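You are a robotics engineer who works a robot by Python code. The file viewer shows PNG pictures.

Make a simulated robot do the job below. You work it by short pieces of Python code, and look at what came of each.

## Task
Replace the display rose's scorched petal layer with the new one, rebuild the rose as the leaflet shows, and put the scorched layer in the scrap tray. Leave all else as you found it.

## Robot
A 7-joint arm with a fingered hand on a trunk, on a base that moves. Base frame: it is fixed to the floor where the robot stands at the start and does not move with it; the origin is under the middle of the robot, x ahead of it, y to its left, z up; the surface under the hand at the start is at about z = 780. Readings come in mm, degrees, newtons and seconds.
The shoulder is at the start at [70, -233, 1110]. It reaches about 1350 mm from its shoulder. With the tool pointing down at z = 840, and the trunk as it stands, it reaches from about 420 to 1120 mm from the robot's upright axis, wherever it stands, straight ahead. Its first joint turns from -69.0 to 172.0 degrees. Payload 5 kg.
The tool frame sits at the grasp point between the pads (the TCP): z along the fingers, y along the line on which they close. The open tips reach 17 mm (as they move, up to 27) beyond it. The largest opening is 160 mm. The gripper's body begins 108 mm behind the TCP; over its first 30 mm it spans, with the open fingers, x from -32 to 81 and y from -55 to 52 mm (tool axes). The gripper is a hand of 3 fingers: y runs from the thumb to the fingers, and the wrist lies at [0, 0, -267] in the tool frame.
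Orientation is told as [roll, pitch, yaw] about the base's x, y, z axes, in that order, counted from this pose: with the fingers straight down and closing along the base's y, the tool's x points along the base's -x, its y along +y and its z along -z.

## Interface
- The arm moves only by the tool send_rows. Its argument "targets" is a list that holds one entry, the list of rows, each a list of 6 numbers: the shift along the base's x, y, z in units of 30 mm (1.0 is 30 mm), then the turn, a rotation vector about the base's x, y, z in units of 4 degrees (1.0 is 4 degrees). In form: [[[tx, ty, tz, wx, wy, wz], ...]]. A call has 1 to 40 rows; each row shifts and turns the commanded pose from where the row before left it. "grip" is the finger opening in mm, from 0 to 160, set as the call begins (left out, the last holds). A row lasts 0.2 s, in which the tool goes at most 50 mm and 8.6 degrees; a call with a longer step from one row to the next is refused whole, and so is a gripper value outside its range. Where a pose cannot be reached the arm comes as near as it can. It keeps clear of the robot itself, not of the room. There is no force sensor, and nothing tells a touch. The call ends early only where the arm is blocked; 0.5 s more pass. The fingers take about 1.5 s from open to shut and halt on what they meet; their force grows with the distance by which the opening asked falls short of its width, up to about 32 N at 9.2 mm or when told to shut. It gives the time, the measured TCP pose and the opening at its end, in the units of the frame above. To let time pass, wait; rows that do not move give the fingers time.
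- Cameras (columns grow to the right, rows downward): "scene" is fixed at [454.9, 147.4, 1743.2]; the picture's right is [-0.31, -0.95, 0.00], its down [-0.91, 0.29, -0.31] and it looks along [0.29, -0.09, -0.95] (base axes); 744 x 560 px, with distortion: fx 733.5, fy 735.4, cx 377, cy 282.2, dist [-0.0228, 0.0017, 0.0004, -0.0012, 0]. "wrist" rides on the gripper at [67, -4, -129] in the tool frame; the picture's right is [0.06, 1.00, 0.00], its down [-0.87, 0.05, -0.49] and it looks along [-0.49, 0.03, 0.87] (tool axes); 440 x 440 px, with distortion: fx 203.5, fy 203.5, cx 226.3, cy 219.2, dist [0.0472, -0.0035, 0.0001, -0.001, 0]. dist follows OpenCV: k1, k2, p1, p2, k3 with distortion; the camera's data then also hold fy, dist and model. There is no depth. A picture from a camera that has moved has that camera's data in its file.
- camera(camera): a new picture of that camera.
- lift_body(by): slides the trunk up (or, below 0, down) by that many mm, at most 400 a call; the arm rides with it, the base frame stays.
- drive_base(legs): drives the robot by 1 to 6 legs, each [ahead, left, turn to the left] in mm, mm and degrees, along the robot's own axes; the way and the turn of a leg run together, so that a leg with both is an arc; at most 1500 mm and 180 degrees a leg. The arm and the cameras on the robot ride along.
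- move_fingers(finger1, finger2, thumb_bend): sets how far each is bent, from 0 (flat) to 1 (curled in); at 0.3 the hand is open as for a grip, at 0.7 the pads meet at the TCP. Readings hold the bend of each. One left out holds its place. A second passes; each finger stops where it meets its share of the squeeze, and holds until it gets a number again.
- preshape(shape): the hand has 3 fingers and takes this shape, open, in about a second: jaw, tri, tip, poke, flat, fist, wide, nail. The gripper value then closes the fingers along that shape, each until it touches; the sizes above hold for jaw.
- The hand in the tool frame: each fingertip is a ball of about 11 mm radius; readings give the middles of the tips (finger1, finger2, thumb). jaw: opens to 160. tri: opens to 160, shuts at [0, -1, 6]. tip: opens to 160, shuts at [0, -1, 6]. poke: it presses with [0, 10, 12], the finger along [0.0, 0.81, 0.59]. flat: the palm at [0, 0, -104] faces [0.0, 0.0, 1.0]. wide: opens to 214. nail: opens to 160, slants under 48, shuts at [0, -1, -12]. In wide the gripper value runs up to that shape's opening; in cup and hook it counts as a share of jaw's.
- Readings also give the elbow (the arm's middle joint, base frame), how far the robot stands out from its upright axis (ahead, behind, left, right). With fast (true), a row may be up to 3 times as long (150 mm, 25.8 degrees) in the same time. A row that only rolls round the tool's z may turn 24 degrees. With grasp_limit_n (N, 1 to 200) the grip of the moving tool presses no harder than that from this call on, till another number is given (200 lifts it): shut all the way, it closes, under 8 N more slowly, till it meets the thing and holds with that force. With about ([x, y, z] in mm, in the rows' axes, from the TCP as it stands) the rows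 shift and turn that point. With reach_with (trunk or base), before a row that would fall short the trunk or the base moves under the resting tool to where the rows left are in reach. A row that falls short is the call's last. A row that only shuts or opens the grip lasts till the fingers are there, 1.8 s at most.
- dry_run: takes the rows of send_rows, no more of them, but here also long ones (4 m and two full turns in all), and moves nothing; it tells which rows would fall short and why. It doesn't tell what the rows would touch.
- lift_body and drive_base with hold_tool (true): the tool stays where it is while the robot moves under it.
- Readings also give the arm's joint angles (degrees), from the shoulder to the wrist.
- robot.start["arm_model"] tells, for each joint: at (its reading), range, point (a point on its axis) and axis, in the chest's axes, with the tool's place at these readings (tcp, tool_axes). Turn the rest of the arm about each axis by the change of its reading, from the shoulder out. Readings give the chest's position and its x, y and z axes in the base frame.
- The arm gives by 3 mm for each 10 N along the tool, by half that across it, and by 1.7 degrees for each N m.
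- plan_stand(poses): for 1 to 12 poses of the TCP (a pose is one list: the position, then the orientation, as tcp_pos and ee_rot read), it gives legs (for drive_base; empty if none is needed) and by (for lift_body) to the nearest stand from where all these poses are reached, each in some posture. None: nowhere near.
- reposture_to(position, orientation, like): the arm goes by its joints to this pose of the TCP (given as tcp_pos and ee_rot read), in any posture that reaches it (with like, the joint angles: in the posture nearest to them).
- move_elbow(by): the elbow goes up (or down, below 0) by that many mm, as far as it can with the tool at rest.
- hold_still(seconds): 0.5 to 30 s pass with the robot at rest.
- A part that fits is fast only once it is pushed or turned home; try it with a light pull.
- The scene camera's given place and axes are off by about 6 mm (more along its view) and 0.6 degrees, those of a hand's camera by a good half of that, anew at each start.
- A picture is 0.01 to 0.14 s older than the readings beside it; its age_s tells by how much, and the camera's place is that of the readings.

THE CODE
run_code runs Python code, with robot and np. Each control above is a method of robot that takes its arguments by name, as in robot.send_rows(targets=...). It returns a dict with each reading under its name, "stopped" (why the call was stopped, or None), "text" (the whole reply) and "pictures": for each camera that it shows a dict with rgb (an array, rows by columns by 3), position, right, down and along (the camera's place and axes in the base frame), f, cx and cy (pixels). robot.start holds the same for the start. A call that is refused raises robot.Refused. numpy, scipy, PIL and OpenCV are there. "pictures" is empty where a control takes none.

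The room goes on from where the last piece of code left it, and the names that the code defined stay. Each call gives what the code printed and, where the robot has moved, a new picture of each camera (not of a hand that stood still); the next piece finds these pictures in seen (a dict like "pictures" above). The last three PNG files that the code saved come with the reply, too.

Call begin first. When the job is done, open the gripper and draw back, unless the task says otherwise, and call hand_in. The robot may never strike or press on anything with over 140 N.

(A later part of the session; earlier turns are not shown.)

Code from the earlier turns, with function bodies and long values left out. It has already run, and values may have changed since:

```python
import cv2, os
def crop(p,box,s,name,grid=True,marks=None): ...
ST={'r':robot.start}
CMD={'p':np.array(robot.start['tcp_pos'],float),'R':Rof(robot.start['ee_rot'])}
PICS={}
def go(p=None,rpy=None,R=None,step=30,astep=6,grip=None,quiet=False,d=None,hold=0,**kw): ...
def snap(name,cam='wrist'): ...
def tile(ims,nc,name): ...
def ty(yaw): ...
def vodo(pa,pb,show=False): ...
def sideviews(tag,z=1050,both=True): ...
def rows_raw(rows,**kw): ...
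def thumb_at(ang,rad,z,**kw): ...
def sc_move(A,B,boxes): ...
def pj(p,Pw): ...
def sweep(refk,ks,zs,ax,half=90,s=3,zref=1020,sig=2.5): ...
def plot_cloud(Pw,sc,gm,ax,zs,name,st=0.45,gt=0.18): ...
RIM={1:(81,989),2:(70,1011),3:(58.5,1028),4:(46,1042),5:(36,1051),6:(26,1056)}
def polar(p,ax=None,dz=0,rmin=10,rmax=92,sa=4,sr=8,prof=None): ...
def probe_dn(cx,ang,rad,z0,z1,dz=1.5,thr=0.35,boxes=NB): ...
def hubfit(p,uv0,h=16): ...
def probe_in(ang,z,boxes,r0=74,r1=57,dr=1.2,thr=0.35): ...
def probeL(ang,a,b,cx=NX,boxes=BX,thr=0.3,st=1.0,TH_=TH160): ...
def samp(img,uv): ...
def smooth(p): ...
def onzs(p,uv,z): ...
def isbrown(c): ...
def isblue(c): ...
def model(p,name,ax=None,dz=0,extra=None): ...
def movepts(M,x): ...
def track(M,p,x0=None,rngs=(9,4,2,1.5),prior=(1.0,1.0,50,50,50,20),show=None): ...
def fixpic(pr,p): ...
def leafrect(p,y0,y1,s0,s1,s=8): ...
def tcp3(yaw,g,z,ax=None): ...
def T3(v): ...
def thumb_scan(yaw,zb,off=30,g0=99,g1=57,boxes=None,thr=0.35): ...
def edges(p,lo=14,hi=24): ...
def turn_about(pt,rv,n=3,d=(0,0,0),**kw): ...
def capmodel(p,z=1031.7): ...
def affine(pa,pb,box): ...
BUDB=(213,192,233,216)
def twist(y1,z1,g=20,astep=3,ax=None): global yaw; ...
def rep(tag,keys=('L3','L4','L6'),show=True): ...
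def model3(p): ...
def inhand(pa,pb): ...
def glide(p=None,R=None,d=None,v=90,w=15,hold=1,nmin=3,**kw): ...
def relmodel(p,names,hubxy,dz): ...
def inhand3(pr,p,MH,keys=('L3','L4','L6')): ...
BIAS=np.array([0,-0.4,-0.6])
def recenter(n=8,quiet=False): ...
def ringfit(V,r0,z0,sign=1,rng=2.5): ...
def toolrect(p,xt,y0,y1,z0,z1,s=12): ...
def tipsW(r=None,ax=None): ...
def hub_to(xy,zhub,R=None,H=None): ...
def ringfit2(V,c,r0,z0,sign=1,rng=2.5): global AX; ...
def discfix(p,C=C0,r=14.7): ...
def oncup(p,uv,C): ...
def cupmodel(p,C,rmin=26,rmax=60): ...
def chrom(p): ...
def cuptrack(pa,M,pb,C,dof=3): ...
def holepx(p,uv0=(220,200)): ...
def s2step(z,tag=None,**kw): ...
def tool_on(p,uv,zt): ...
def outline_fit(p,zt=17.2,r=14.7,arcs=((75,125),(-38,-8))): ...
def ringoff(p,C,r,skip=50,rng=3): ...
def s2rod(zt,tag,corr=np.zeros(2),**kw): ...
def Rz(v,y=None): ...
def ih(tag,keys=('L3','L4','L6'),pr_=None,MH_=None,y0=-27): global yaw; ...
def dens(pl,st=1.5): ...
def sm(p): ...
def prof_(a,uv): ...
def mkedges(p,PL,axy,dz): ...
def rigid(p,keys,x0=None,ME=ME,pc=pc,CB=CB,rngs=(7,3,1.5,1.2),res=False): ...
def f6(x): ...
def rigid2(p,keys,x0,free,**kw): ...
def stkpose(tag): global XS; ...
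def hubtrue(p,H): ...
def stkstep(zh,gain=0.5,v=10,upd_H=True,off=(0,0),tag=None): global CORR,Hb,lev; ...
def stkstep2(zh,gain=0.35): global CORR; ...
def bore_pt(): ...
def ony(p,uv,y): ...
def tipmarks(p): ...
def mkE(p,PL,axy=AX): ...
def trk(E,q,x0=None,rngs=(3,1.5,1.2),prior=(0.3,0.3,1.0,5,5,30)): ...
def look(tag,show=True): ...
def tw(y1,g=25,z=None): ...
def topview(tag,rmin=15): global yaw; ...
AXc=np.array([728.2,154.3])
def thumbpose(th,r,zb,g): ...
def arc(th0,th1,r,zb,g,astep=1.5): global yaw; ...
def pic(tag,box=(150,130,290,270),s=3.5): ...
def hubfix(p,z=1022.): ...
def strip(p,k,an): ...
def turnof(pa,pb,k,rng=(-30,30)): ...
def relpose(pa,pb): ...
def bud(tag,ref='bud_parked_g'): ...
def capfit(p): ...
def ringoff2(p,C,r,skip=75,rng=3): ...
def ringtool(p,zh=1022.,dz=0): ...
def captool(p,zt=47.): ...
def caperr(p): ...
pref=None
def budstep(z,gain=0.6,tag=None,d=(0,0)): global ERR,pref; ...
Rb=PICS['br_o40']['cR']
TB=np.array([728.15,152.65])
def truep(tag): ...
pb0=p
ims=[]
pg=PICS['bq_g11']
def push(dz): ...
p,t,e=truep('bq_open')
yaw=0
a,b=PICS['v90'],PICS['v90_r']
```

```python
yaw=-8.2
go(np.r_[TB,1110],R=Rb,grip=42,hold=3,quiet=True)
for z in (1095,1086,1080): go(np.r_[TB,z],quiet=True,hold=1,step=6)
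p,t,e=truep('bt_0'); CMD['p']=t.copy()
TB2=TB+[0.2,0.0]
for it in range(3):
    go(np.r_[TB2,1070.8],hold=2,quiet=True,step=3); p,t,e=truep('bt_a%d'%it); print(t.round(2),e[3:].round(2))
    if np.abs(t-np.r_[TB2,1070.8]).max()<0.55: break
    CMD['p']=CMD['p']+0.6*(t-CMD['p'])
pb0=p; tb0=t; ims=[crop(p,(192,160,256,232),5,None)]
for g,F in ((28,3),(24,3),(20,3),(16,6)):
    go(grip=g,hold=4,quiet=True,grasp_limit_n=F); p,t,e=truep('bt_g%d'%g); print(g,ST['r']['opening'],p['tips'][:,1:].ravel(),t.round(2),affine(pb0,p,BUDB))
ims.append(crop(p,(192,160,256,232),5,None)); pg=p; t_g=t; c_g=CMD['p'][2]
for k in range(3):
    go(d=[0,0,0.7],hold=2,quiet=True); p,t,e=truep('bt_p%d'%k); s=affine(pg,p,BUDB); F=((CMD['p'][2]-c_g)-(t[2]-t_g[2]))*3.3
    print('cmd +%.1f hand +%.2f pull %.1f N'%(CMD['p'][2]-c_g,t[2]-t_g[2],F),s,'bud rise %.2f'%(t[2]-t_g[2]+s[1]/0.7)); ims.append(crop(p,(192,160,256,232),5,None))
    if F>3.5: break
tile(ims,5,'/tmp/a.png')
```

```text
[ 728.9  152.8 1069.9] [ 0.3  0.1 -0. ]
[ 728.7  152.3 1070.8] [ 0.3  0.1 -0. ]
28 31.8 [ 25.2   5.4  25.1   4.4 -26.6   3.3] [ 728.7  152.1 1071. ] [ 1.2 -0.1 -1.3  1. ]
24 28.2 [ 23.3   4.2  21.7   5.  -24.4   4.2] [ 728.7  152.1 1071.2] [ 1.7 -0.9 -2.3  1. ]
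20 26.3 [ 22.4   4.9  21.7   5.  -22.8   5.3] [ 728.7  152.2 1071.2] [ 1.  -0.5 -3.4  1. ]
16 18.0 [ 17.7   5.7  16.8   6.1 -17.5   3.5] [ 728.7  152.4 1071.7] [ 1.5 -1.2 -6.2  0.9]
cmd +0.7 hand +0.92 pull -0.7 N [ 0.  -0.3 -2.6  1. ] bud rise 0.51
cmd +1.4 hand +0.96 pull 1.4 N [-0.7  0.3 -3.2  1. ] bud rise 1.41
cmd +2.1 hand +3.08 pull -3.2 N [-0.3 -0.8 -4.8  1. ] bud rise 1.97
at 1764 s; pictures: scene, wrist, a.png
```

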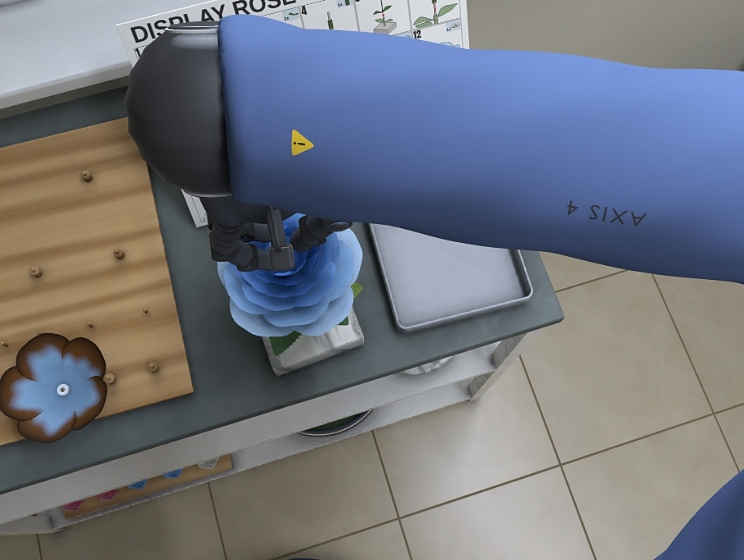

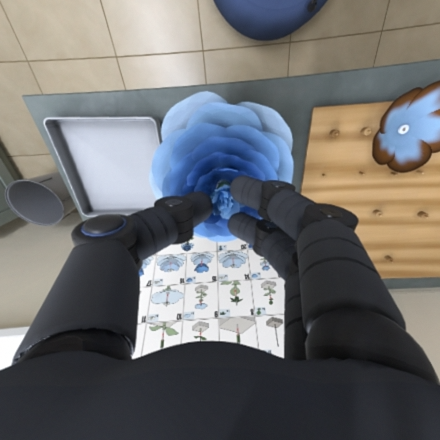

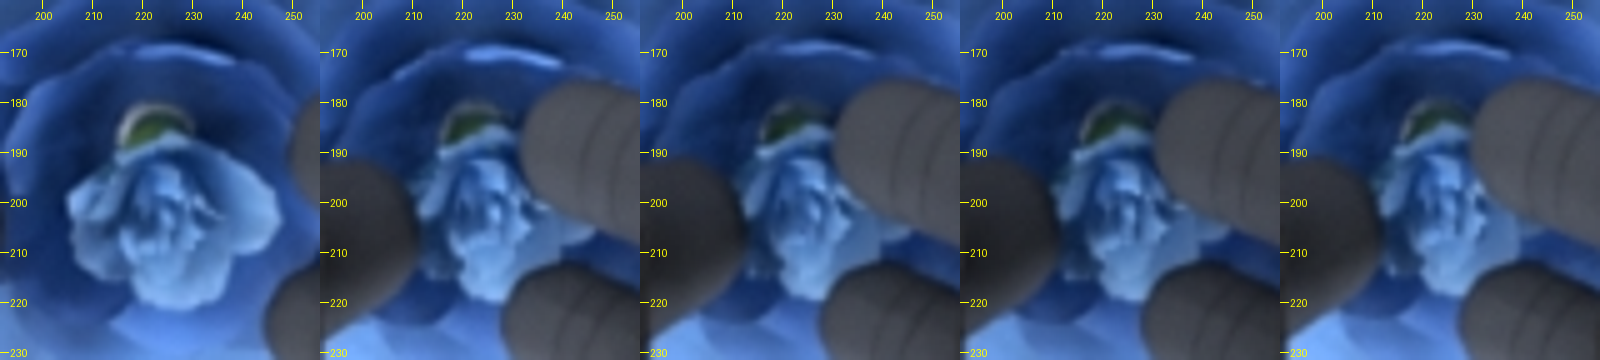

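```python
go(grip=42,hold=5,quiet=True,grasp_limit_n=200); p,t,e=truep('bt_open'); print(t,affine(pb0,p,BUDB),tb0)
go(d=[0,0,12],step=4,quiet=True); go(d=[0,0,25],quiet=True)
def topview(tag,rmin=15):
    global yaw
    go([795,155,1110],[-0.3,0.1,0.3],quiet=True,hold=2,grip=140,grasp_limit_n=200); yaw=0
    for z in (1113,1110): go([795,155,z],quiet=True,hold=2)
    recenter(3,quiet=True); p=snap(tag); q,e=fixpic(hubfix(PICS['top_l5c']),p)
    polar(q,ax=AXc,rmin=rmin,rmax=88).save('/tmp/b.png'); return q
q=topview('top_bud2',rmin=8); a=hubfix(PICS['top_l5c']); print({k:turnof(a,q,k) for k in (6,5,4,3,2,1)})
sideviews('s',both=False); yaw=0
print(vodo(PICS['v90_r'],PICS['v90_s'])[0])
tile([crop(PICS[k],(110,100,340,250),3.5,None) for k in ('v90_r','v90_s')],2,'/tmp/a.png')
```

```text
[ 728.2  152.  1073.5] [ 0.9 -1.3 -4.9  1. ] [ 728.7  152.3 1070.8]
{6: (np.float64(1.0), 0.4), 5: (np.float64(17.5), 0.45), 4: (np.float64(17.5), 0.71), 3: (np.float64(16.0), 0.71), 2: (np.float64(13.5), 0.62), 1: (np.float64(6.5), 0.74)}
[-0.9 -0.2  0.5 -0.   0.2 -0.2]
at 1783 s; pictures: scene, wrist, b.png, a.png
```

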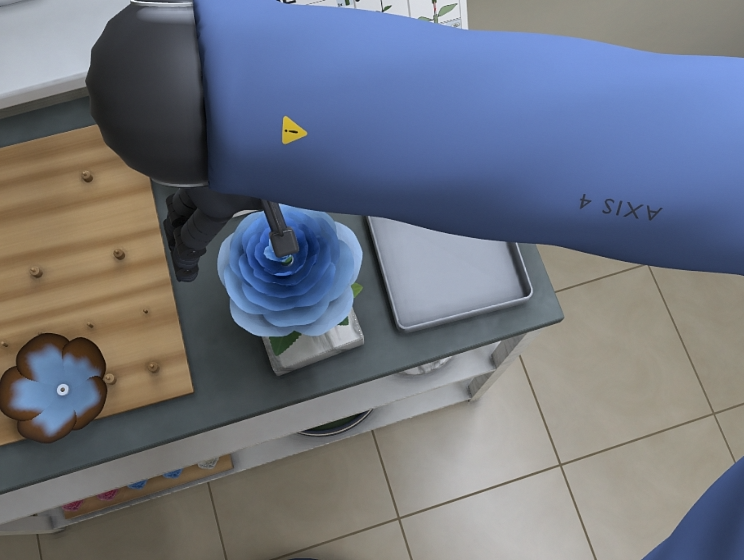

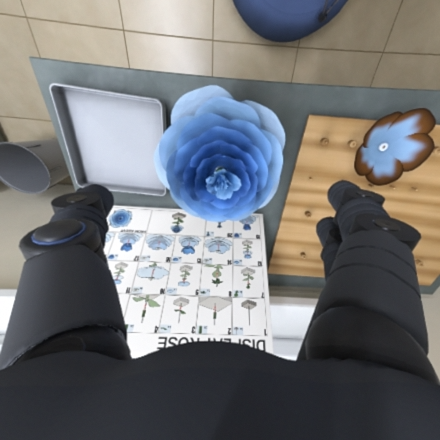

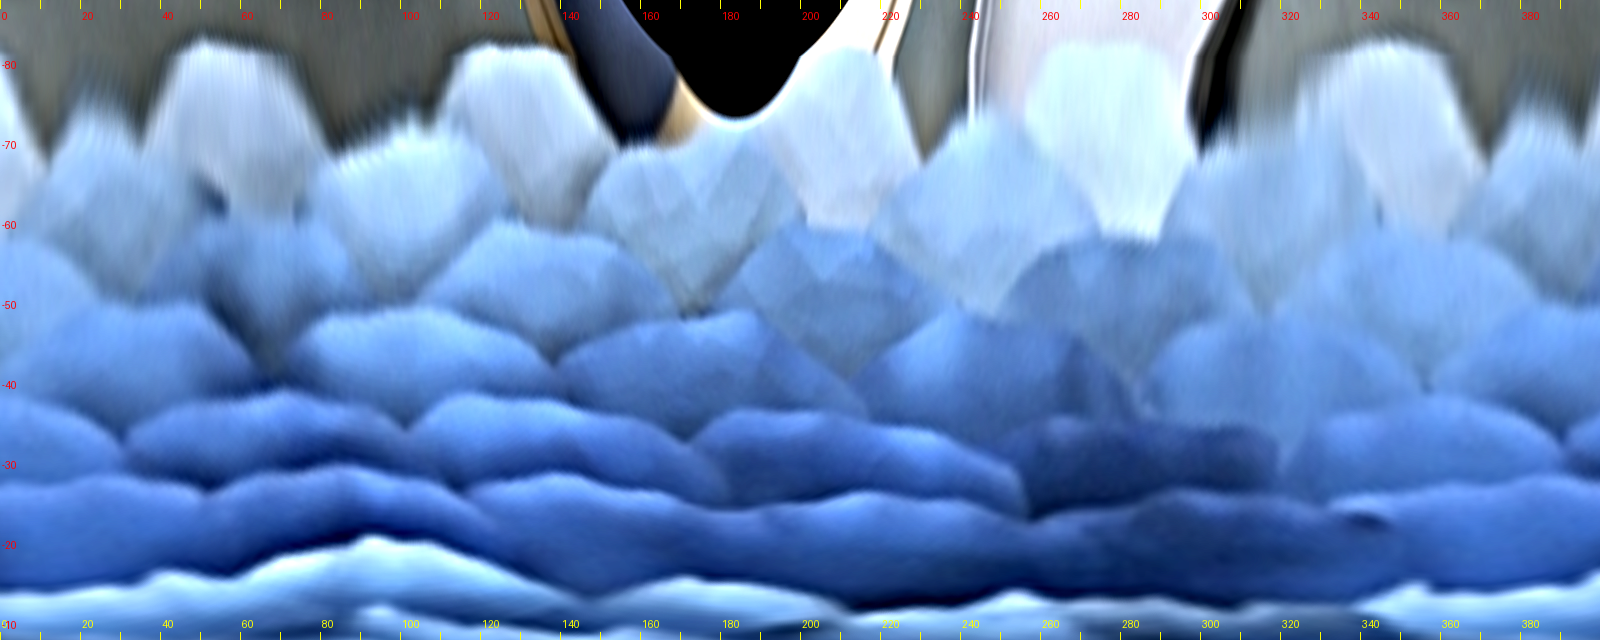

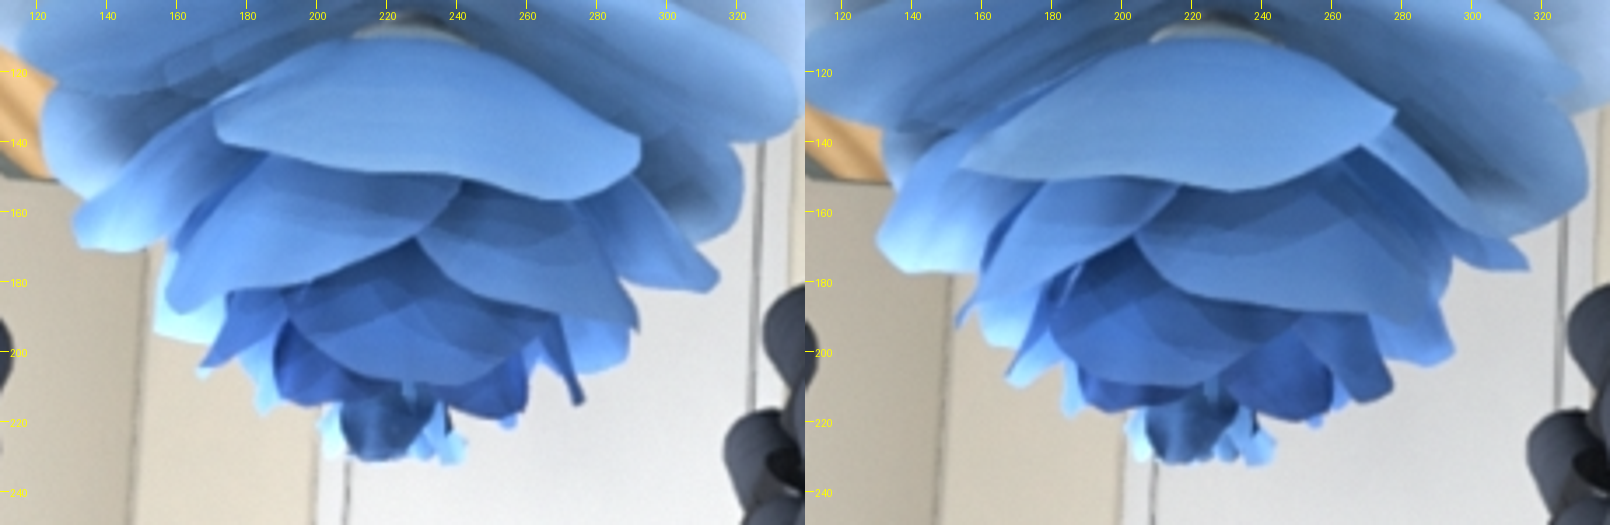

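```python
ims=[]; th=-27.0; rr,zb6,G6=28.8,1065.0,60
P,yaw=thumbpose(th,rr,1100,G6); go(P,[-0.3,0.1,yaw+0.1],grip=G6,hold=4,quiet=True,astep=8)
for zb in (1092,1086,1081): go(thumbpose(th,rr,zb,G6)[0],quiet=True,hold=1)
recenter(3); print(ST['r']['fingertips'],ST['r']['ee_rot'])
ref63=PICS['l5_1061']   # yaw 47.6 reference with the hub visible
def pic2(tag,box=(150,130,290,270),s=3.5,ref=None):
    p=snap(tag); m=pj(p,np.array([[AXc[0],AXc[1],1065.]])); ims.append(crop(p,box,s,None,marks=m)); return p
for zb in (1072,1068,1065):
    go(thumbpose(th,rr,zb,G6)[0],quiet=True,hold=2,step=4); p=pic2('l6b_%g'%zb); print(tipsW(ax=AXc)[2],np.array(ST['r']['tcp_pos'])-CMD['p']-BIAS)
tile(ims,3,'/tmp/a.png')
```

```text
recentered [ 0.2  0.8 -1. ] rot err [ 0.6  0.2 -0.3]
[[14.9, 40.4, 5.9], [-14.8, 39.9, 6.3], [0.0, -41.4, 5.2]] [0.1, -0.3, 62.8]
[ 333.1   28.2 1072.3] [-0.   0.2  0.8]
[ 333.1   28.2 1068.3] [-0.7  0.8  1.9]
[ 333.1   28.2 1065.3] [0.3 0.3 1.8]
at 1791 s; pictures: scene, wrist, a.png
```

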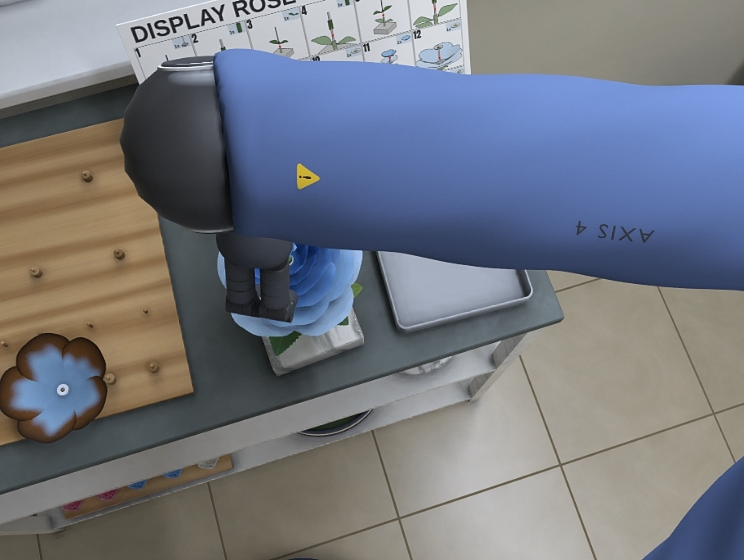

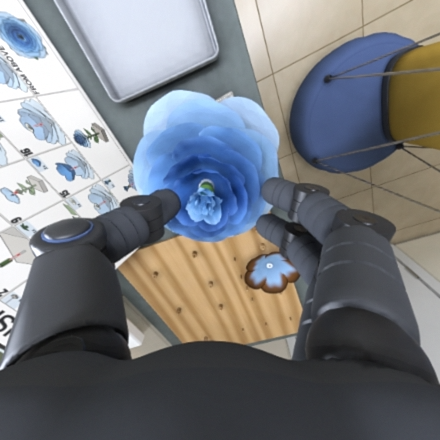

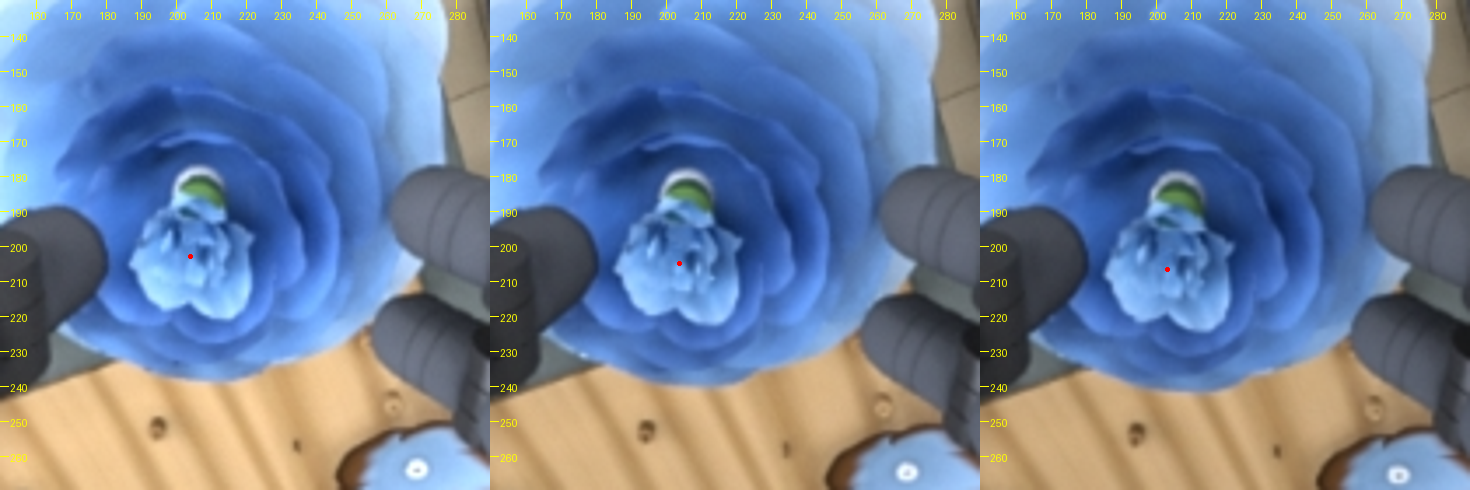

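```python
def strip(p,k,an):
    R_,zr=RIM[k]; rs=np.arange(R_-(4 if k==6 else 5),R_+3.5,0.3); a=cv2.GaussianBlur(p['rgb'].astype(np.float32),(0,0),0.6); a=a-cv2.GaussianBlur(a,(0,0),2)
    P=np.dstack([AXc[0]+rs[:,None]*np.cos(np.radians(an)),AXc[1]+rs[:,None]*np.sin(np.radians(an)),zr-2+0*rs[:,None]+0*an]); uv=pj(p,P)
    v=prof_(a,uv).mean(-1); b=prof_(p['rgb'].astype(np.float32),uv); m=(b[...,2]-b[...,0]>45); m=cv2.erode(m.astype(np.uint8),np.ones((9,9)))>0
    cb=pj(p,np.r_[AXc,1064.]); rb=np.linalg.norm(pj(p,np.r_[AXc+[0,17.5],1064.])-pj(p,np.r_[AXc-[0,17.5],1064.]))/2; m&=np.linalg.norm(uv-cb,axis=-1)>rb
    return v,m
ims=[]; zb6=1063.6
go(thumbpose(th,rr,zb6,G6)[0],quiet=True,hold=2); p1=pic2('l6b_a'); t0=th; prev=p1; tot=np.zeros(2)
for dth in (5,10,15,20,25,29,33,36,39,42):
    arc(t0,th+dth,rr,zb6,G6); t0=th+dth; p=pic2('l6b_t%d'%dth); q,e=fixpic(prev,p); res=[turnof(prev,q,k,(-10,10)) for k in (6,5)]; tot+=[res[0][0],res[1][0]]; prev=p; print(dth,res,tot,e[:3].round(1))
    if tot[0]>=20.5: break
tile(ims[::2],4,'/tmp/a.png')
```

```text
5 [(np.float64(0.5), 0.92), (np.float64(1.0), 0.9)] [0.5 1. ] [-0.9 -0.7 -0.4]
10 [(np.float64(0.0), 0.89), (np.float64(0.0), 0.85)] [0.5 1. ] [ 0.4 -0.  -0.2]
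15 [(np.float64(0.5), 0.89), (np.float64(0.5), 0.87)] [1.  1.5] [ 0.1  0.3 -0.3]
20 [(np.float64(0.5), 0.93), (np.float64(0.5), 0.88)] [1.5 2. ] [-0.2  0.7 -0. ]
25 [(np.float64(1.5), 0.92), (np.float64(1.0), 0.93)] [3. 3.] [ 0.5 -0.3 -0.1]
29 [(np.float64(1.5), 0.89), (np.float64(1.5), 0.9)] [4.5 4.5] [ 0.2 -0.4  0.5]
33 [(np.float64(2.0), 0.93), (np.float64(2.5), 0.93)] [6.5 7. ] [-0.1  0.5  0. ]
36 [(np.float64(2.0), 0.92), (np.float64(2.0), 0.92)] [8.5 9. ] [ 0.2  0.4 -0.2]
39 [(np.float64(5.5), 0.87), (np.float64(4.0), 0.92)] [14. 13.] [-0.4  0.4 -0.3]
42 [(np.float64(2.5), 0.96), (np.float64(2.0), 0.94)] [16.5 15. ] [ 0.1 -0.2  0.3]
at 1802 s; pictures: scene, wrist, a.png
```

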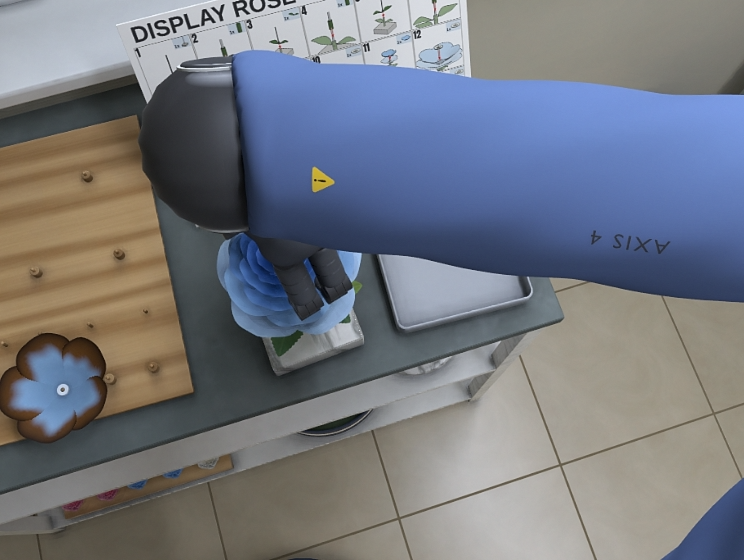

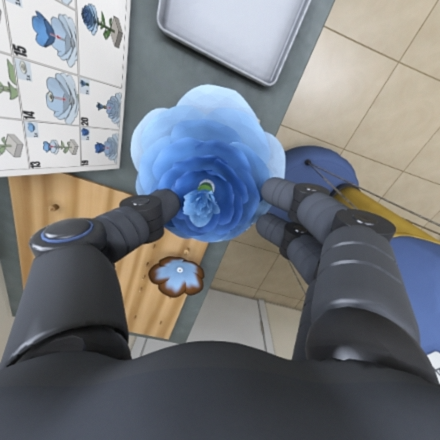

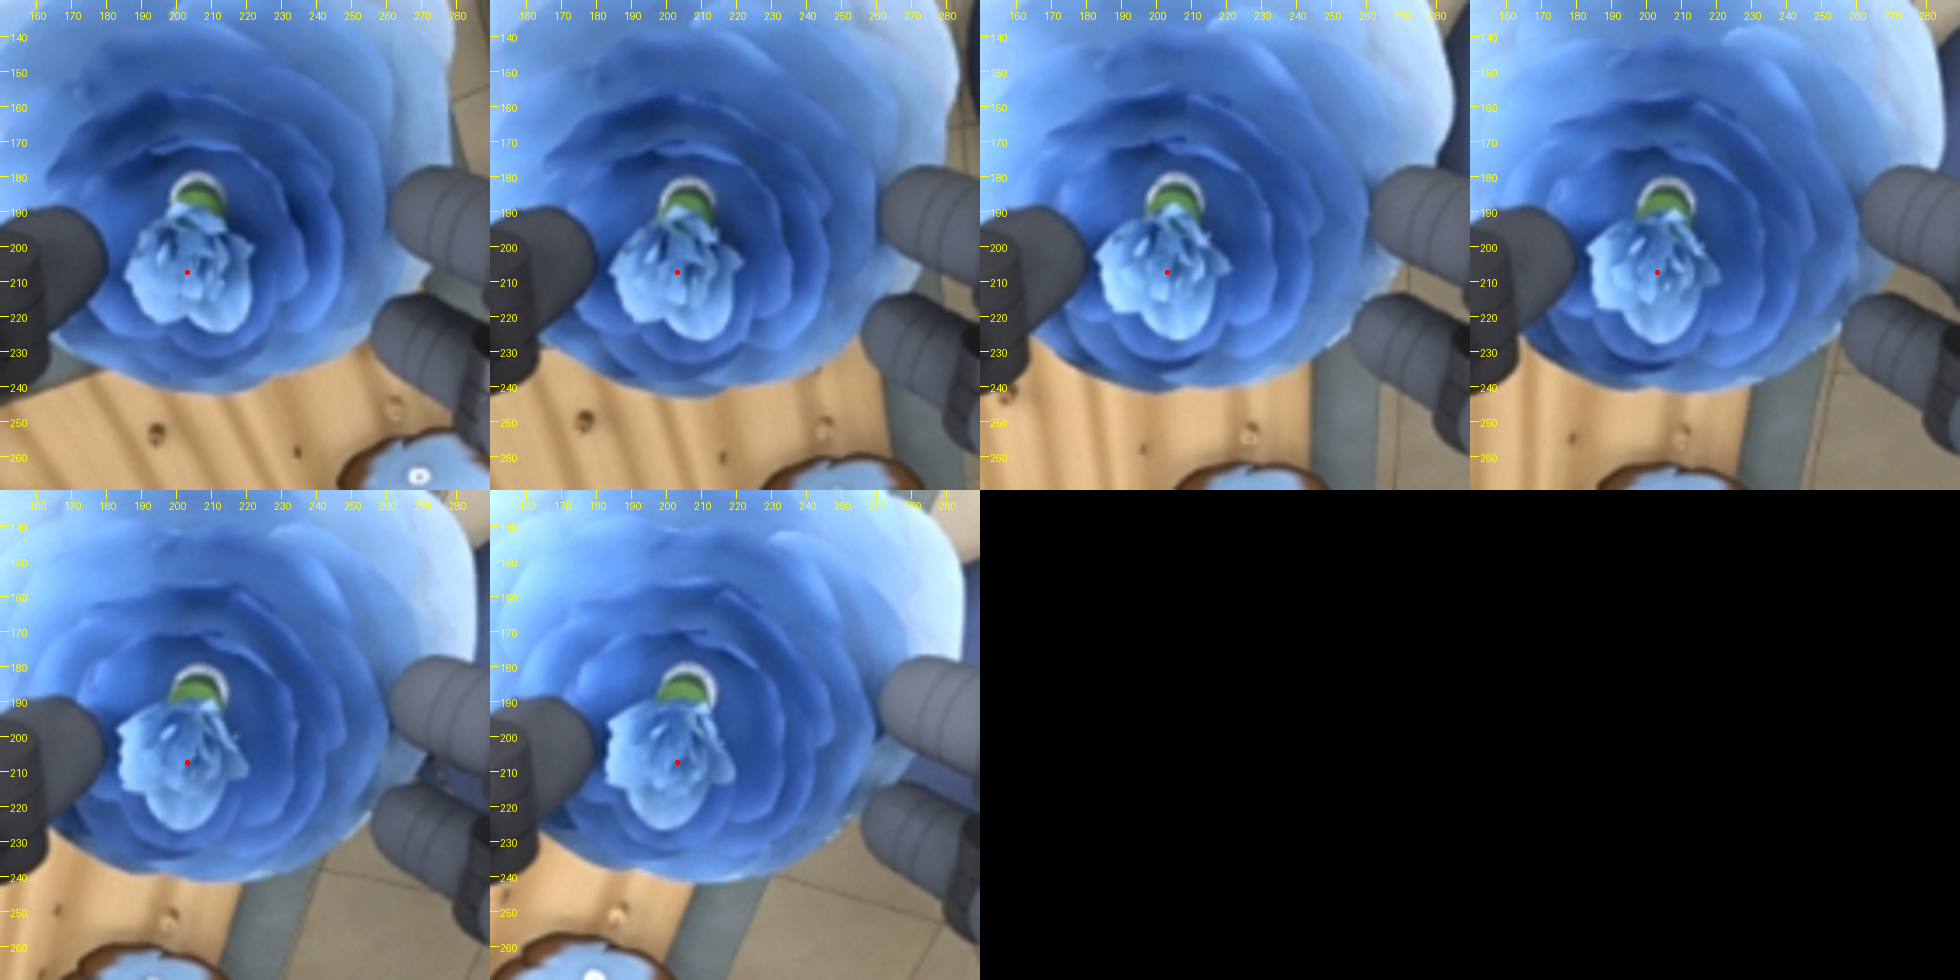

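```python
go(d=[0,0,14],step=3,quiet=True); go(d=[0,0,25],quiet=True)
q0=q=None
q=topview('top_bud3',rmin=8); a,_=fixpic(hubfix(PICS['top_l5c']),PICS['top_bud2']); print({k:turnof(a,q,k) for k in (6,5,4,3,2,1)})
```

```text
{6: (np.float64(15.5), 0.77), 5: (np.float64(12.5), 0.84), 4: (np.float64(7.0), 0.83), 3: (np.float64(4.0), 0.82), 2: (np.float64(3.0), 0.92), 1: (np.float64(2.5), 0.96)}
at 1810 s; pictures: scene, wrist, b.png
```

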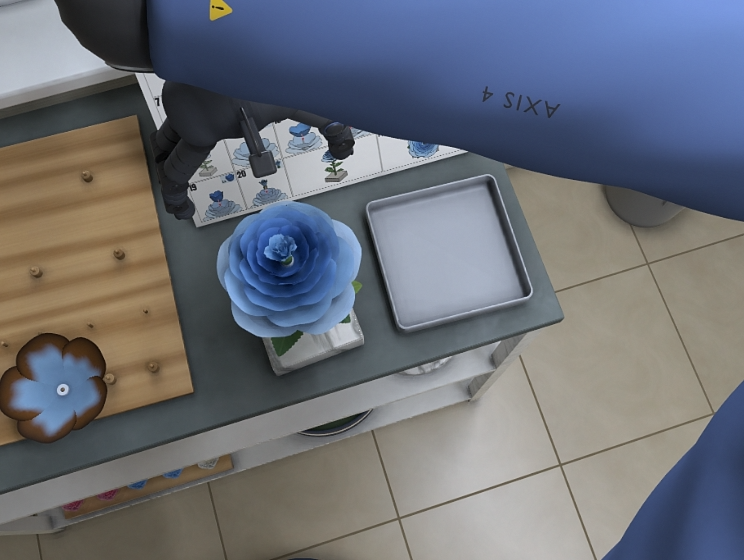

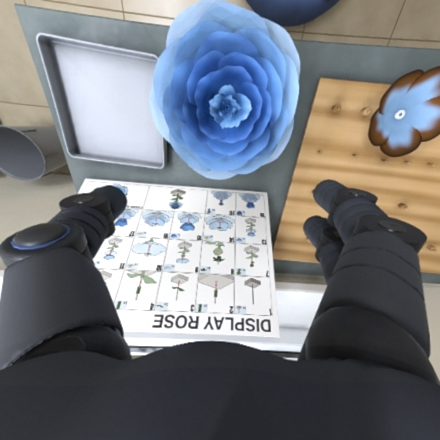

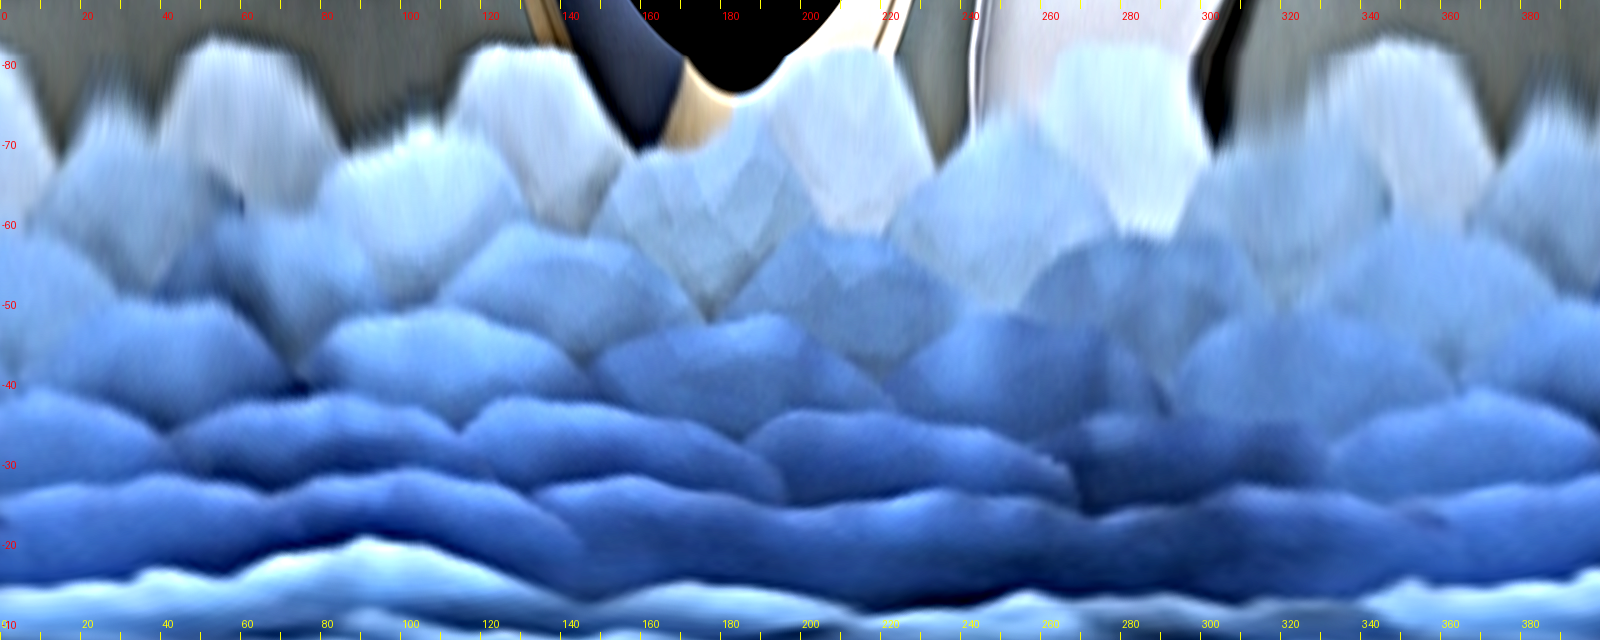

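```python
ims=[]; th=-28.0; rr,zb5,G5=42.0,1055.5,120
P,yaw=thumbpose(th,rr,1100,G5); go(P,[-0.3,0.1,yaw+0.1],grip=G5,hold=4,quiet=True,astep=8)
for zb in (1090,1082,1075,1069): go(thumbpose(th,rr,zb,G5)[0],quiet=True,hold=1)
recenter(4); print(ST['r']['fingertips'],ST['r']['ee_rot'])
box=(120,130,260,270)
for zb in (1062,1058,zb5):
    go(thumbpose(th,rr,zb,G5)[0],quiet=True,hold=2,step=4); p=pic2('l5d_%g'%zb,box); print(tipsW(ax=AXc)[2],np.array(ST['r']['tcp_pos'])-CMD['p']-BIAS)
t0=th; prev=p; tot=np.zeros(3)
for dth in (-5,-9,-13,-17,-21,-25):
    arc(t0,th+dth,rr,zb5,G5); t0=th+dth; p=pic2('l5d_t%d'%dth,box); q,e=fixpic(prev,p); res=[turnof(prev,q,k,(-10,10)) for k in (6,5,4)]; tot+=[r_[0] for r_ in res]; prev=p; print(dth,[float(r_[0]) for r_ in res],tot,e[:3].round(1))
    if tot[1]<=-12: break
tile(ims[2:],4,'/tmp/a.png')
```

```text
recentered [ 0.8  0.5 -0.1] rot err [ 0.3 -0.1 -0. ]
[[14.7, 70.4, 6.8], [-14.9, 70.5, 7.2], [0.7, -72.2, 5.1]] [-0.2, -0.1, 62.1]
[ 331.2   42.2 1062.6] [-0.  -1.1  0.4]
[ 331.2   42.2 1058.6] [-0.8  0.7  0.1]
[ 331.2   42.2 1056.1] [-0.2 -0.8  0.5]
-5 [0.5, 0.0, -0.5] [ 0.5  0.  -0.5] [-0.4 -0.   0.5]
-9 [0.5, 0.0, 0.0] [ 1.   0.  -0.5] [-0.1  1.5  0.9]
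-13 [0.0, 0.0, 0.0] [ 1.   0.  -0.5] [0.1 0.5 0.3]
-17 [-0.5, -0.5, 0.0] [ 0.5 -0.5 -0.5] [-0.1 -0.  -0.5]
-21 [-0.5, -1.0, -1.0] [ 0.  -1.5 -1.5] [-0.4  0.1  0.1]
-25 [-0.5, -2.5, -2.0] [-0.5 -4.  -3.5] [-0.3 -1.1 -0.5]
at 1824 s; pictures: scene, wrist, a.png
```

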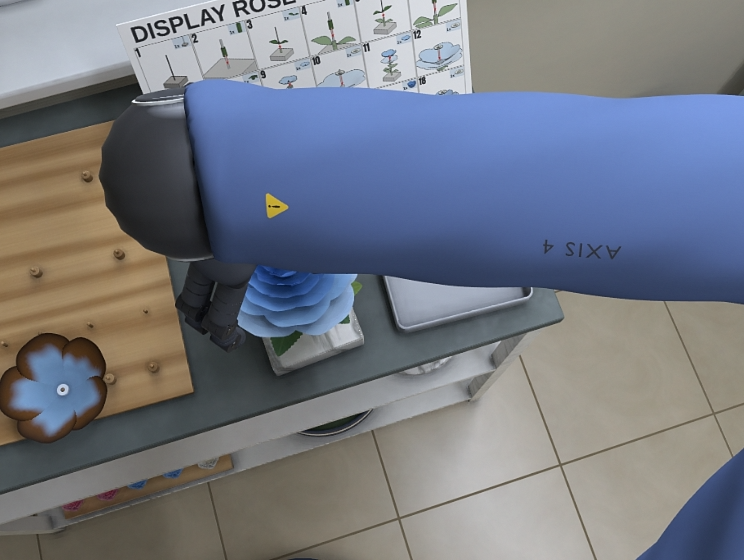

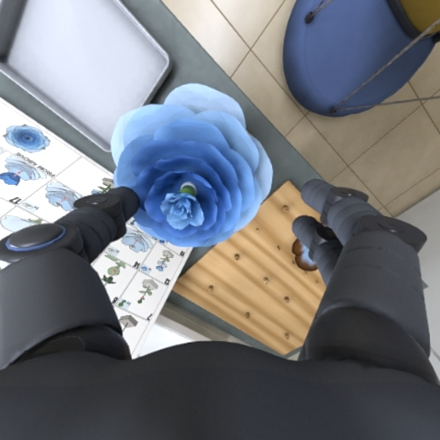

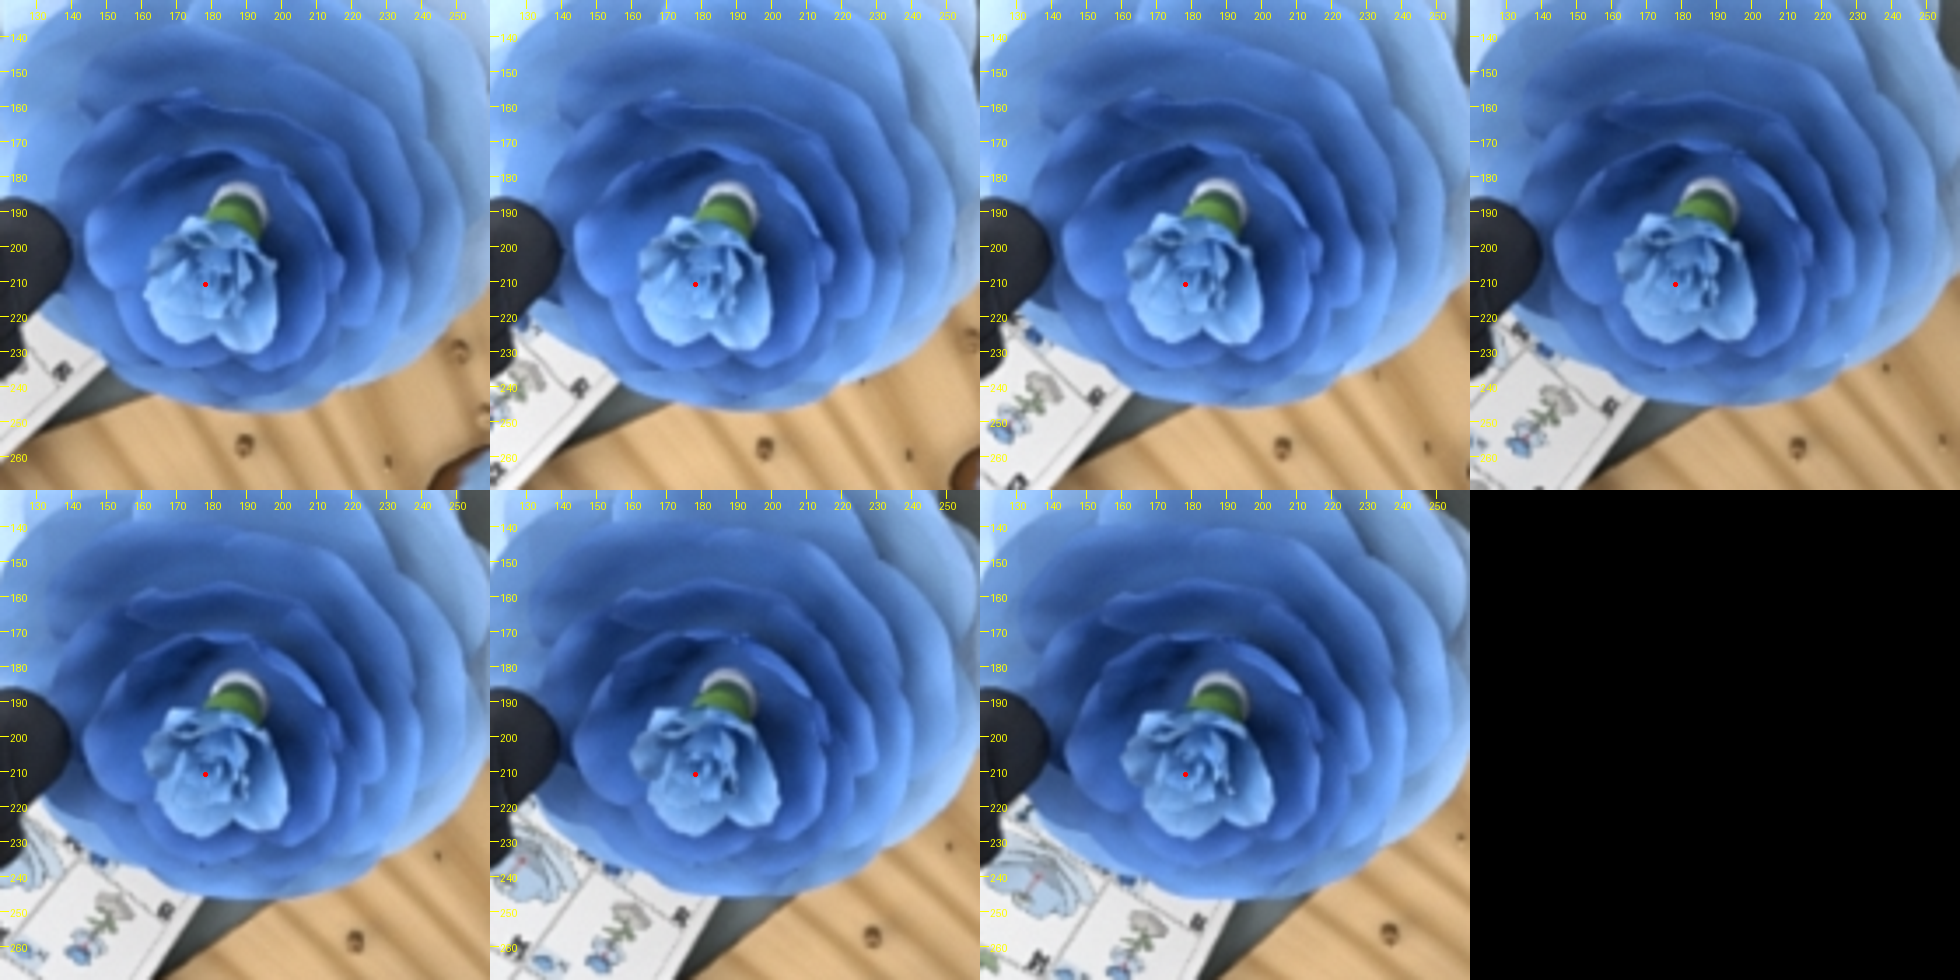

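```python
ims=[]
for dth in (-29,-33,-37,-41,-44,-47,-50):
    arc(t0,th+dth,rr,zb5,G5); t0=th+dth; p=pic2('l5d_t%d'%dth,box); q,e=fixpic(prev,p); res=[turnof(prev,q,k,(-10,10)) for k in (6,5,4)]; tot+=[r_[0] for r_ in res]; prev=p; print(dth,[float(r_[0]) for r_ in res],tot,e[:3].round(1),p['tips'][2])
    if tot[1]-tot[0]<=-16.5 or tot[1]<-24: break
go(d=[0,0,14],step=3,quiet=True); go(d=[0,0,30],quiet=True)
q=topview('top_bud4',rmin=8); a,_=fixpic(hubfix(PICS['top_l5c']),PICS['top_bud3']); print({k:turnof(a,q,k) for k in (6,5,4,3,2,1)})
tile(ims,4,'/tmp/a.png')
```

```text
-29 [-1.0, -1.5, -1.5] [-1.5 -5.5 -5. ] [ 0.1 -0.2  0.4] [ -0.2 -72.2   4.6]
-33 [-1.5, -2.5, -2.0] [-3. -8. -7.] [ 0.2  0.1 -0. ] [  0.3 -71.6   4. ]
-37 [-1.5, -2.5, -2.0] [ -4.5 -10.5  -9. ] [-0.6 -0.1 -0.2] [ -0.4 -71.7   4.9]
-41 [0.0, -2.0, -1.5] [ -4.5 -12.5 -10.5] [-0.5  0.5  0.6] [ -0.4 -71.7   4.9]
-44 [-1.0, -2.5, -1.5] [ -5.5 -15.  -12. ] [-0.4 -0.4 -0.7] [ -0.4 -71.7   4.9]
-47 [-1.0, -2.0, -1.5] [ -6.5 -17.  -13.5] [ 0.2 -0.4  0.4] [ -0.4 -71.7   4.9]
-50 [-1.0, -4.0, -2.5] [ -7.5 -21.  -16. ] [-0.6  0.2  0.5] [ -0.4 -71.7   4.9]
{6: (np.float64(-8.0), 0.64), 5: (np.float64(-21.0), 0.54), 4: (np.float64(-14.0), 0.66), 3: (np.float64(-9.5), 0.69), 2: (np.float64(-7.5), 0.83), 1: (np.float64(-6.0), 0.91)}
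at 1835 s; pictures: scene, wrist, b.png, a.png
```

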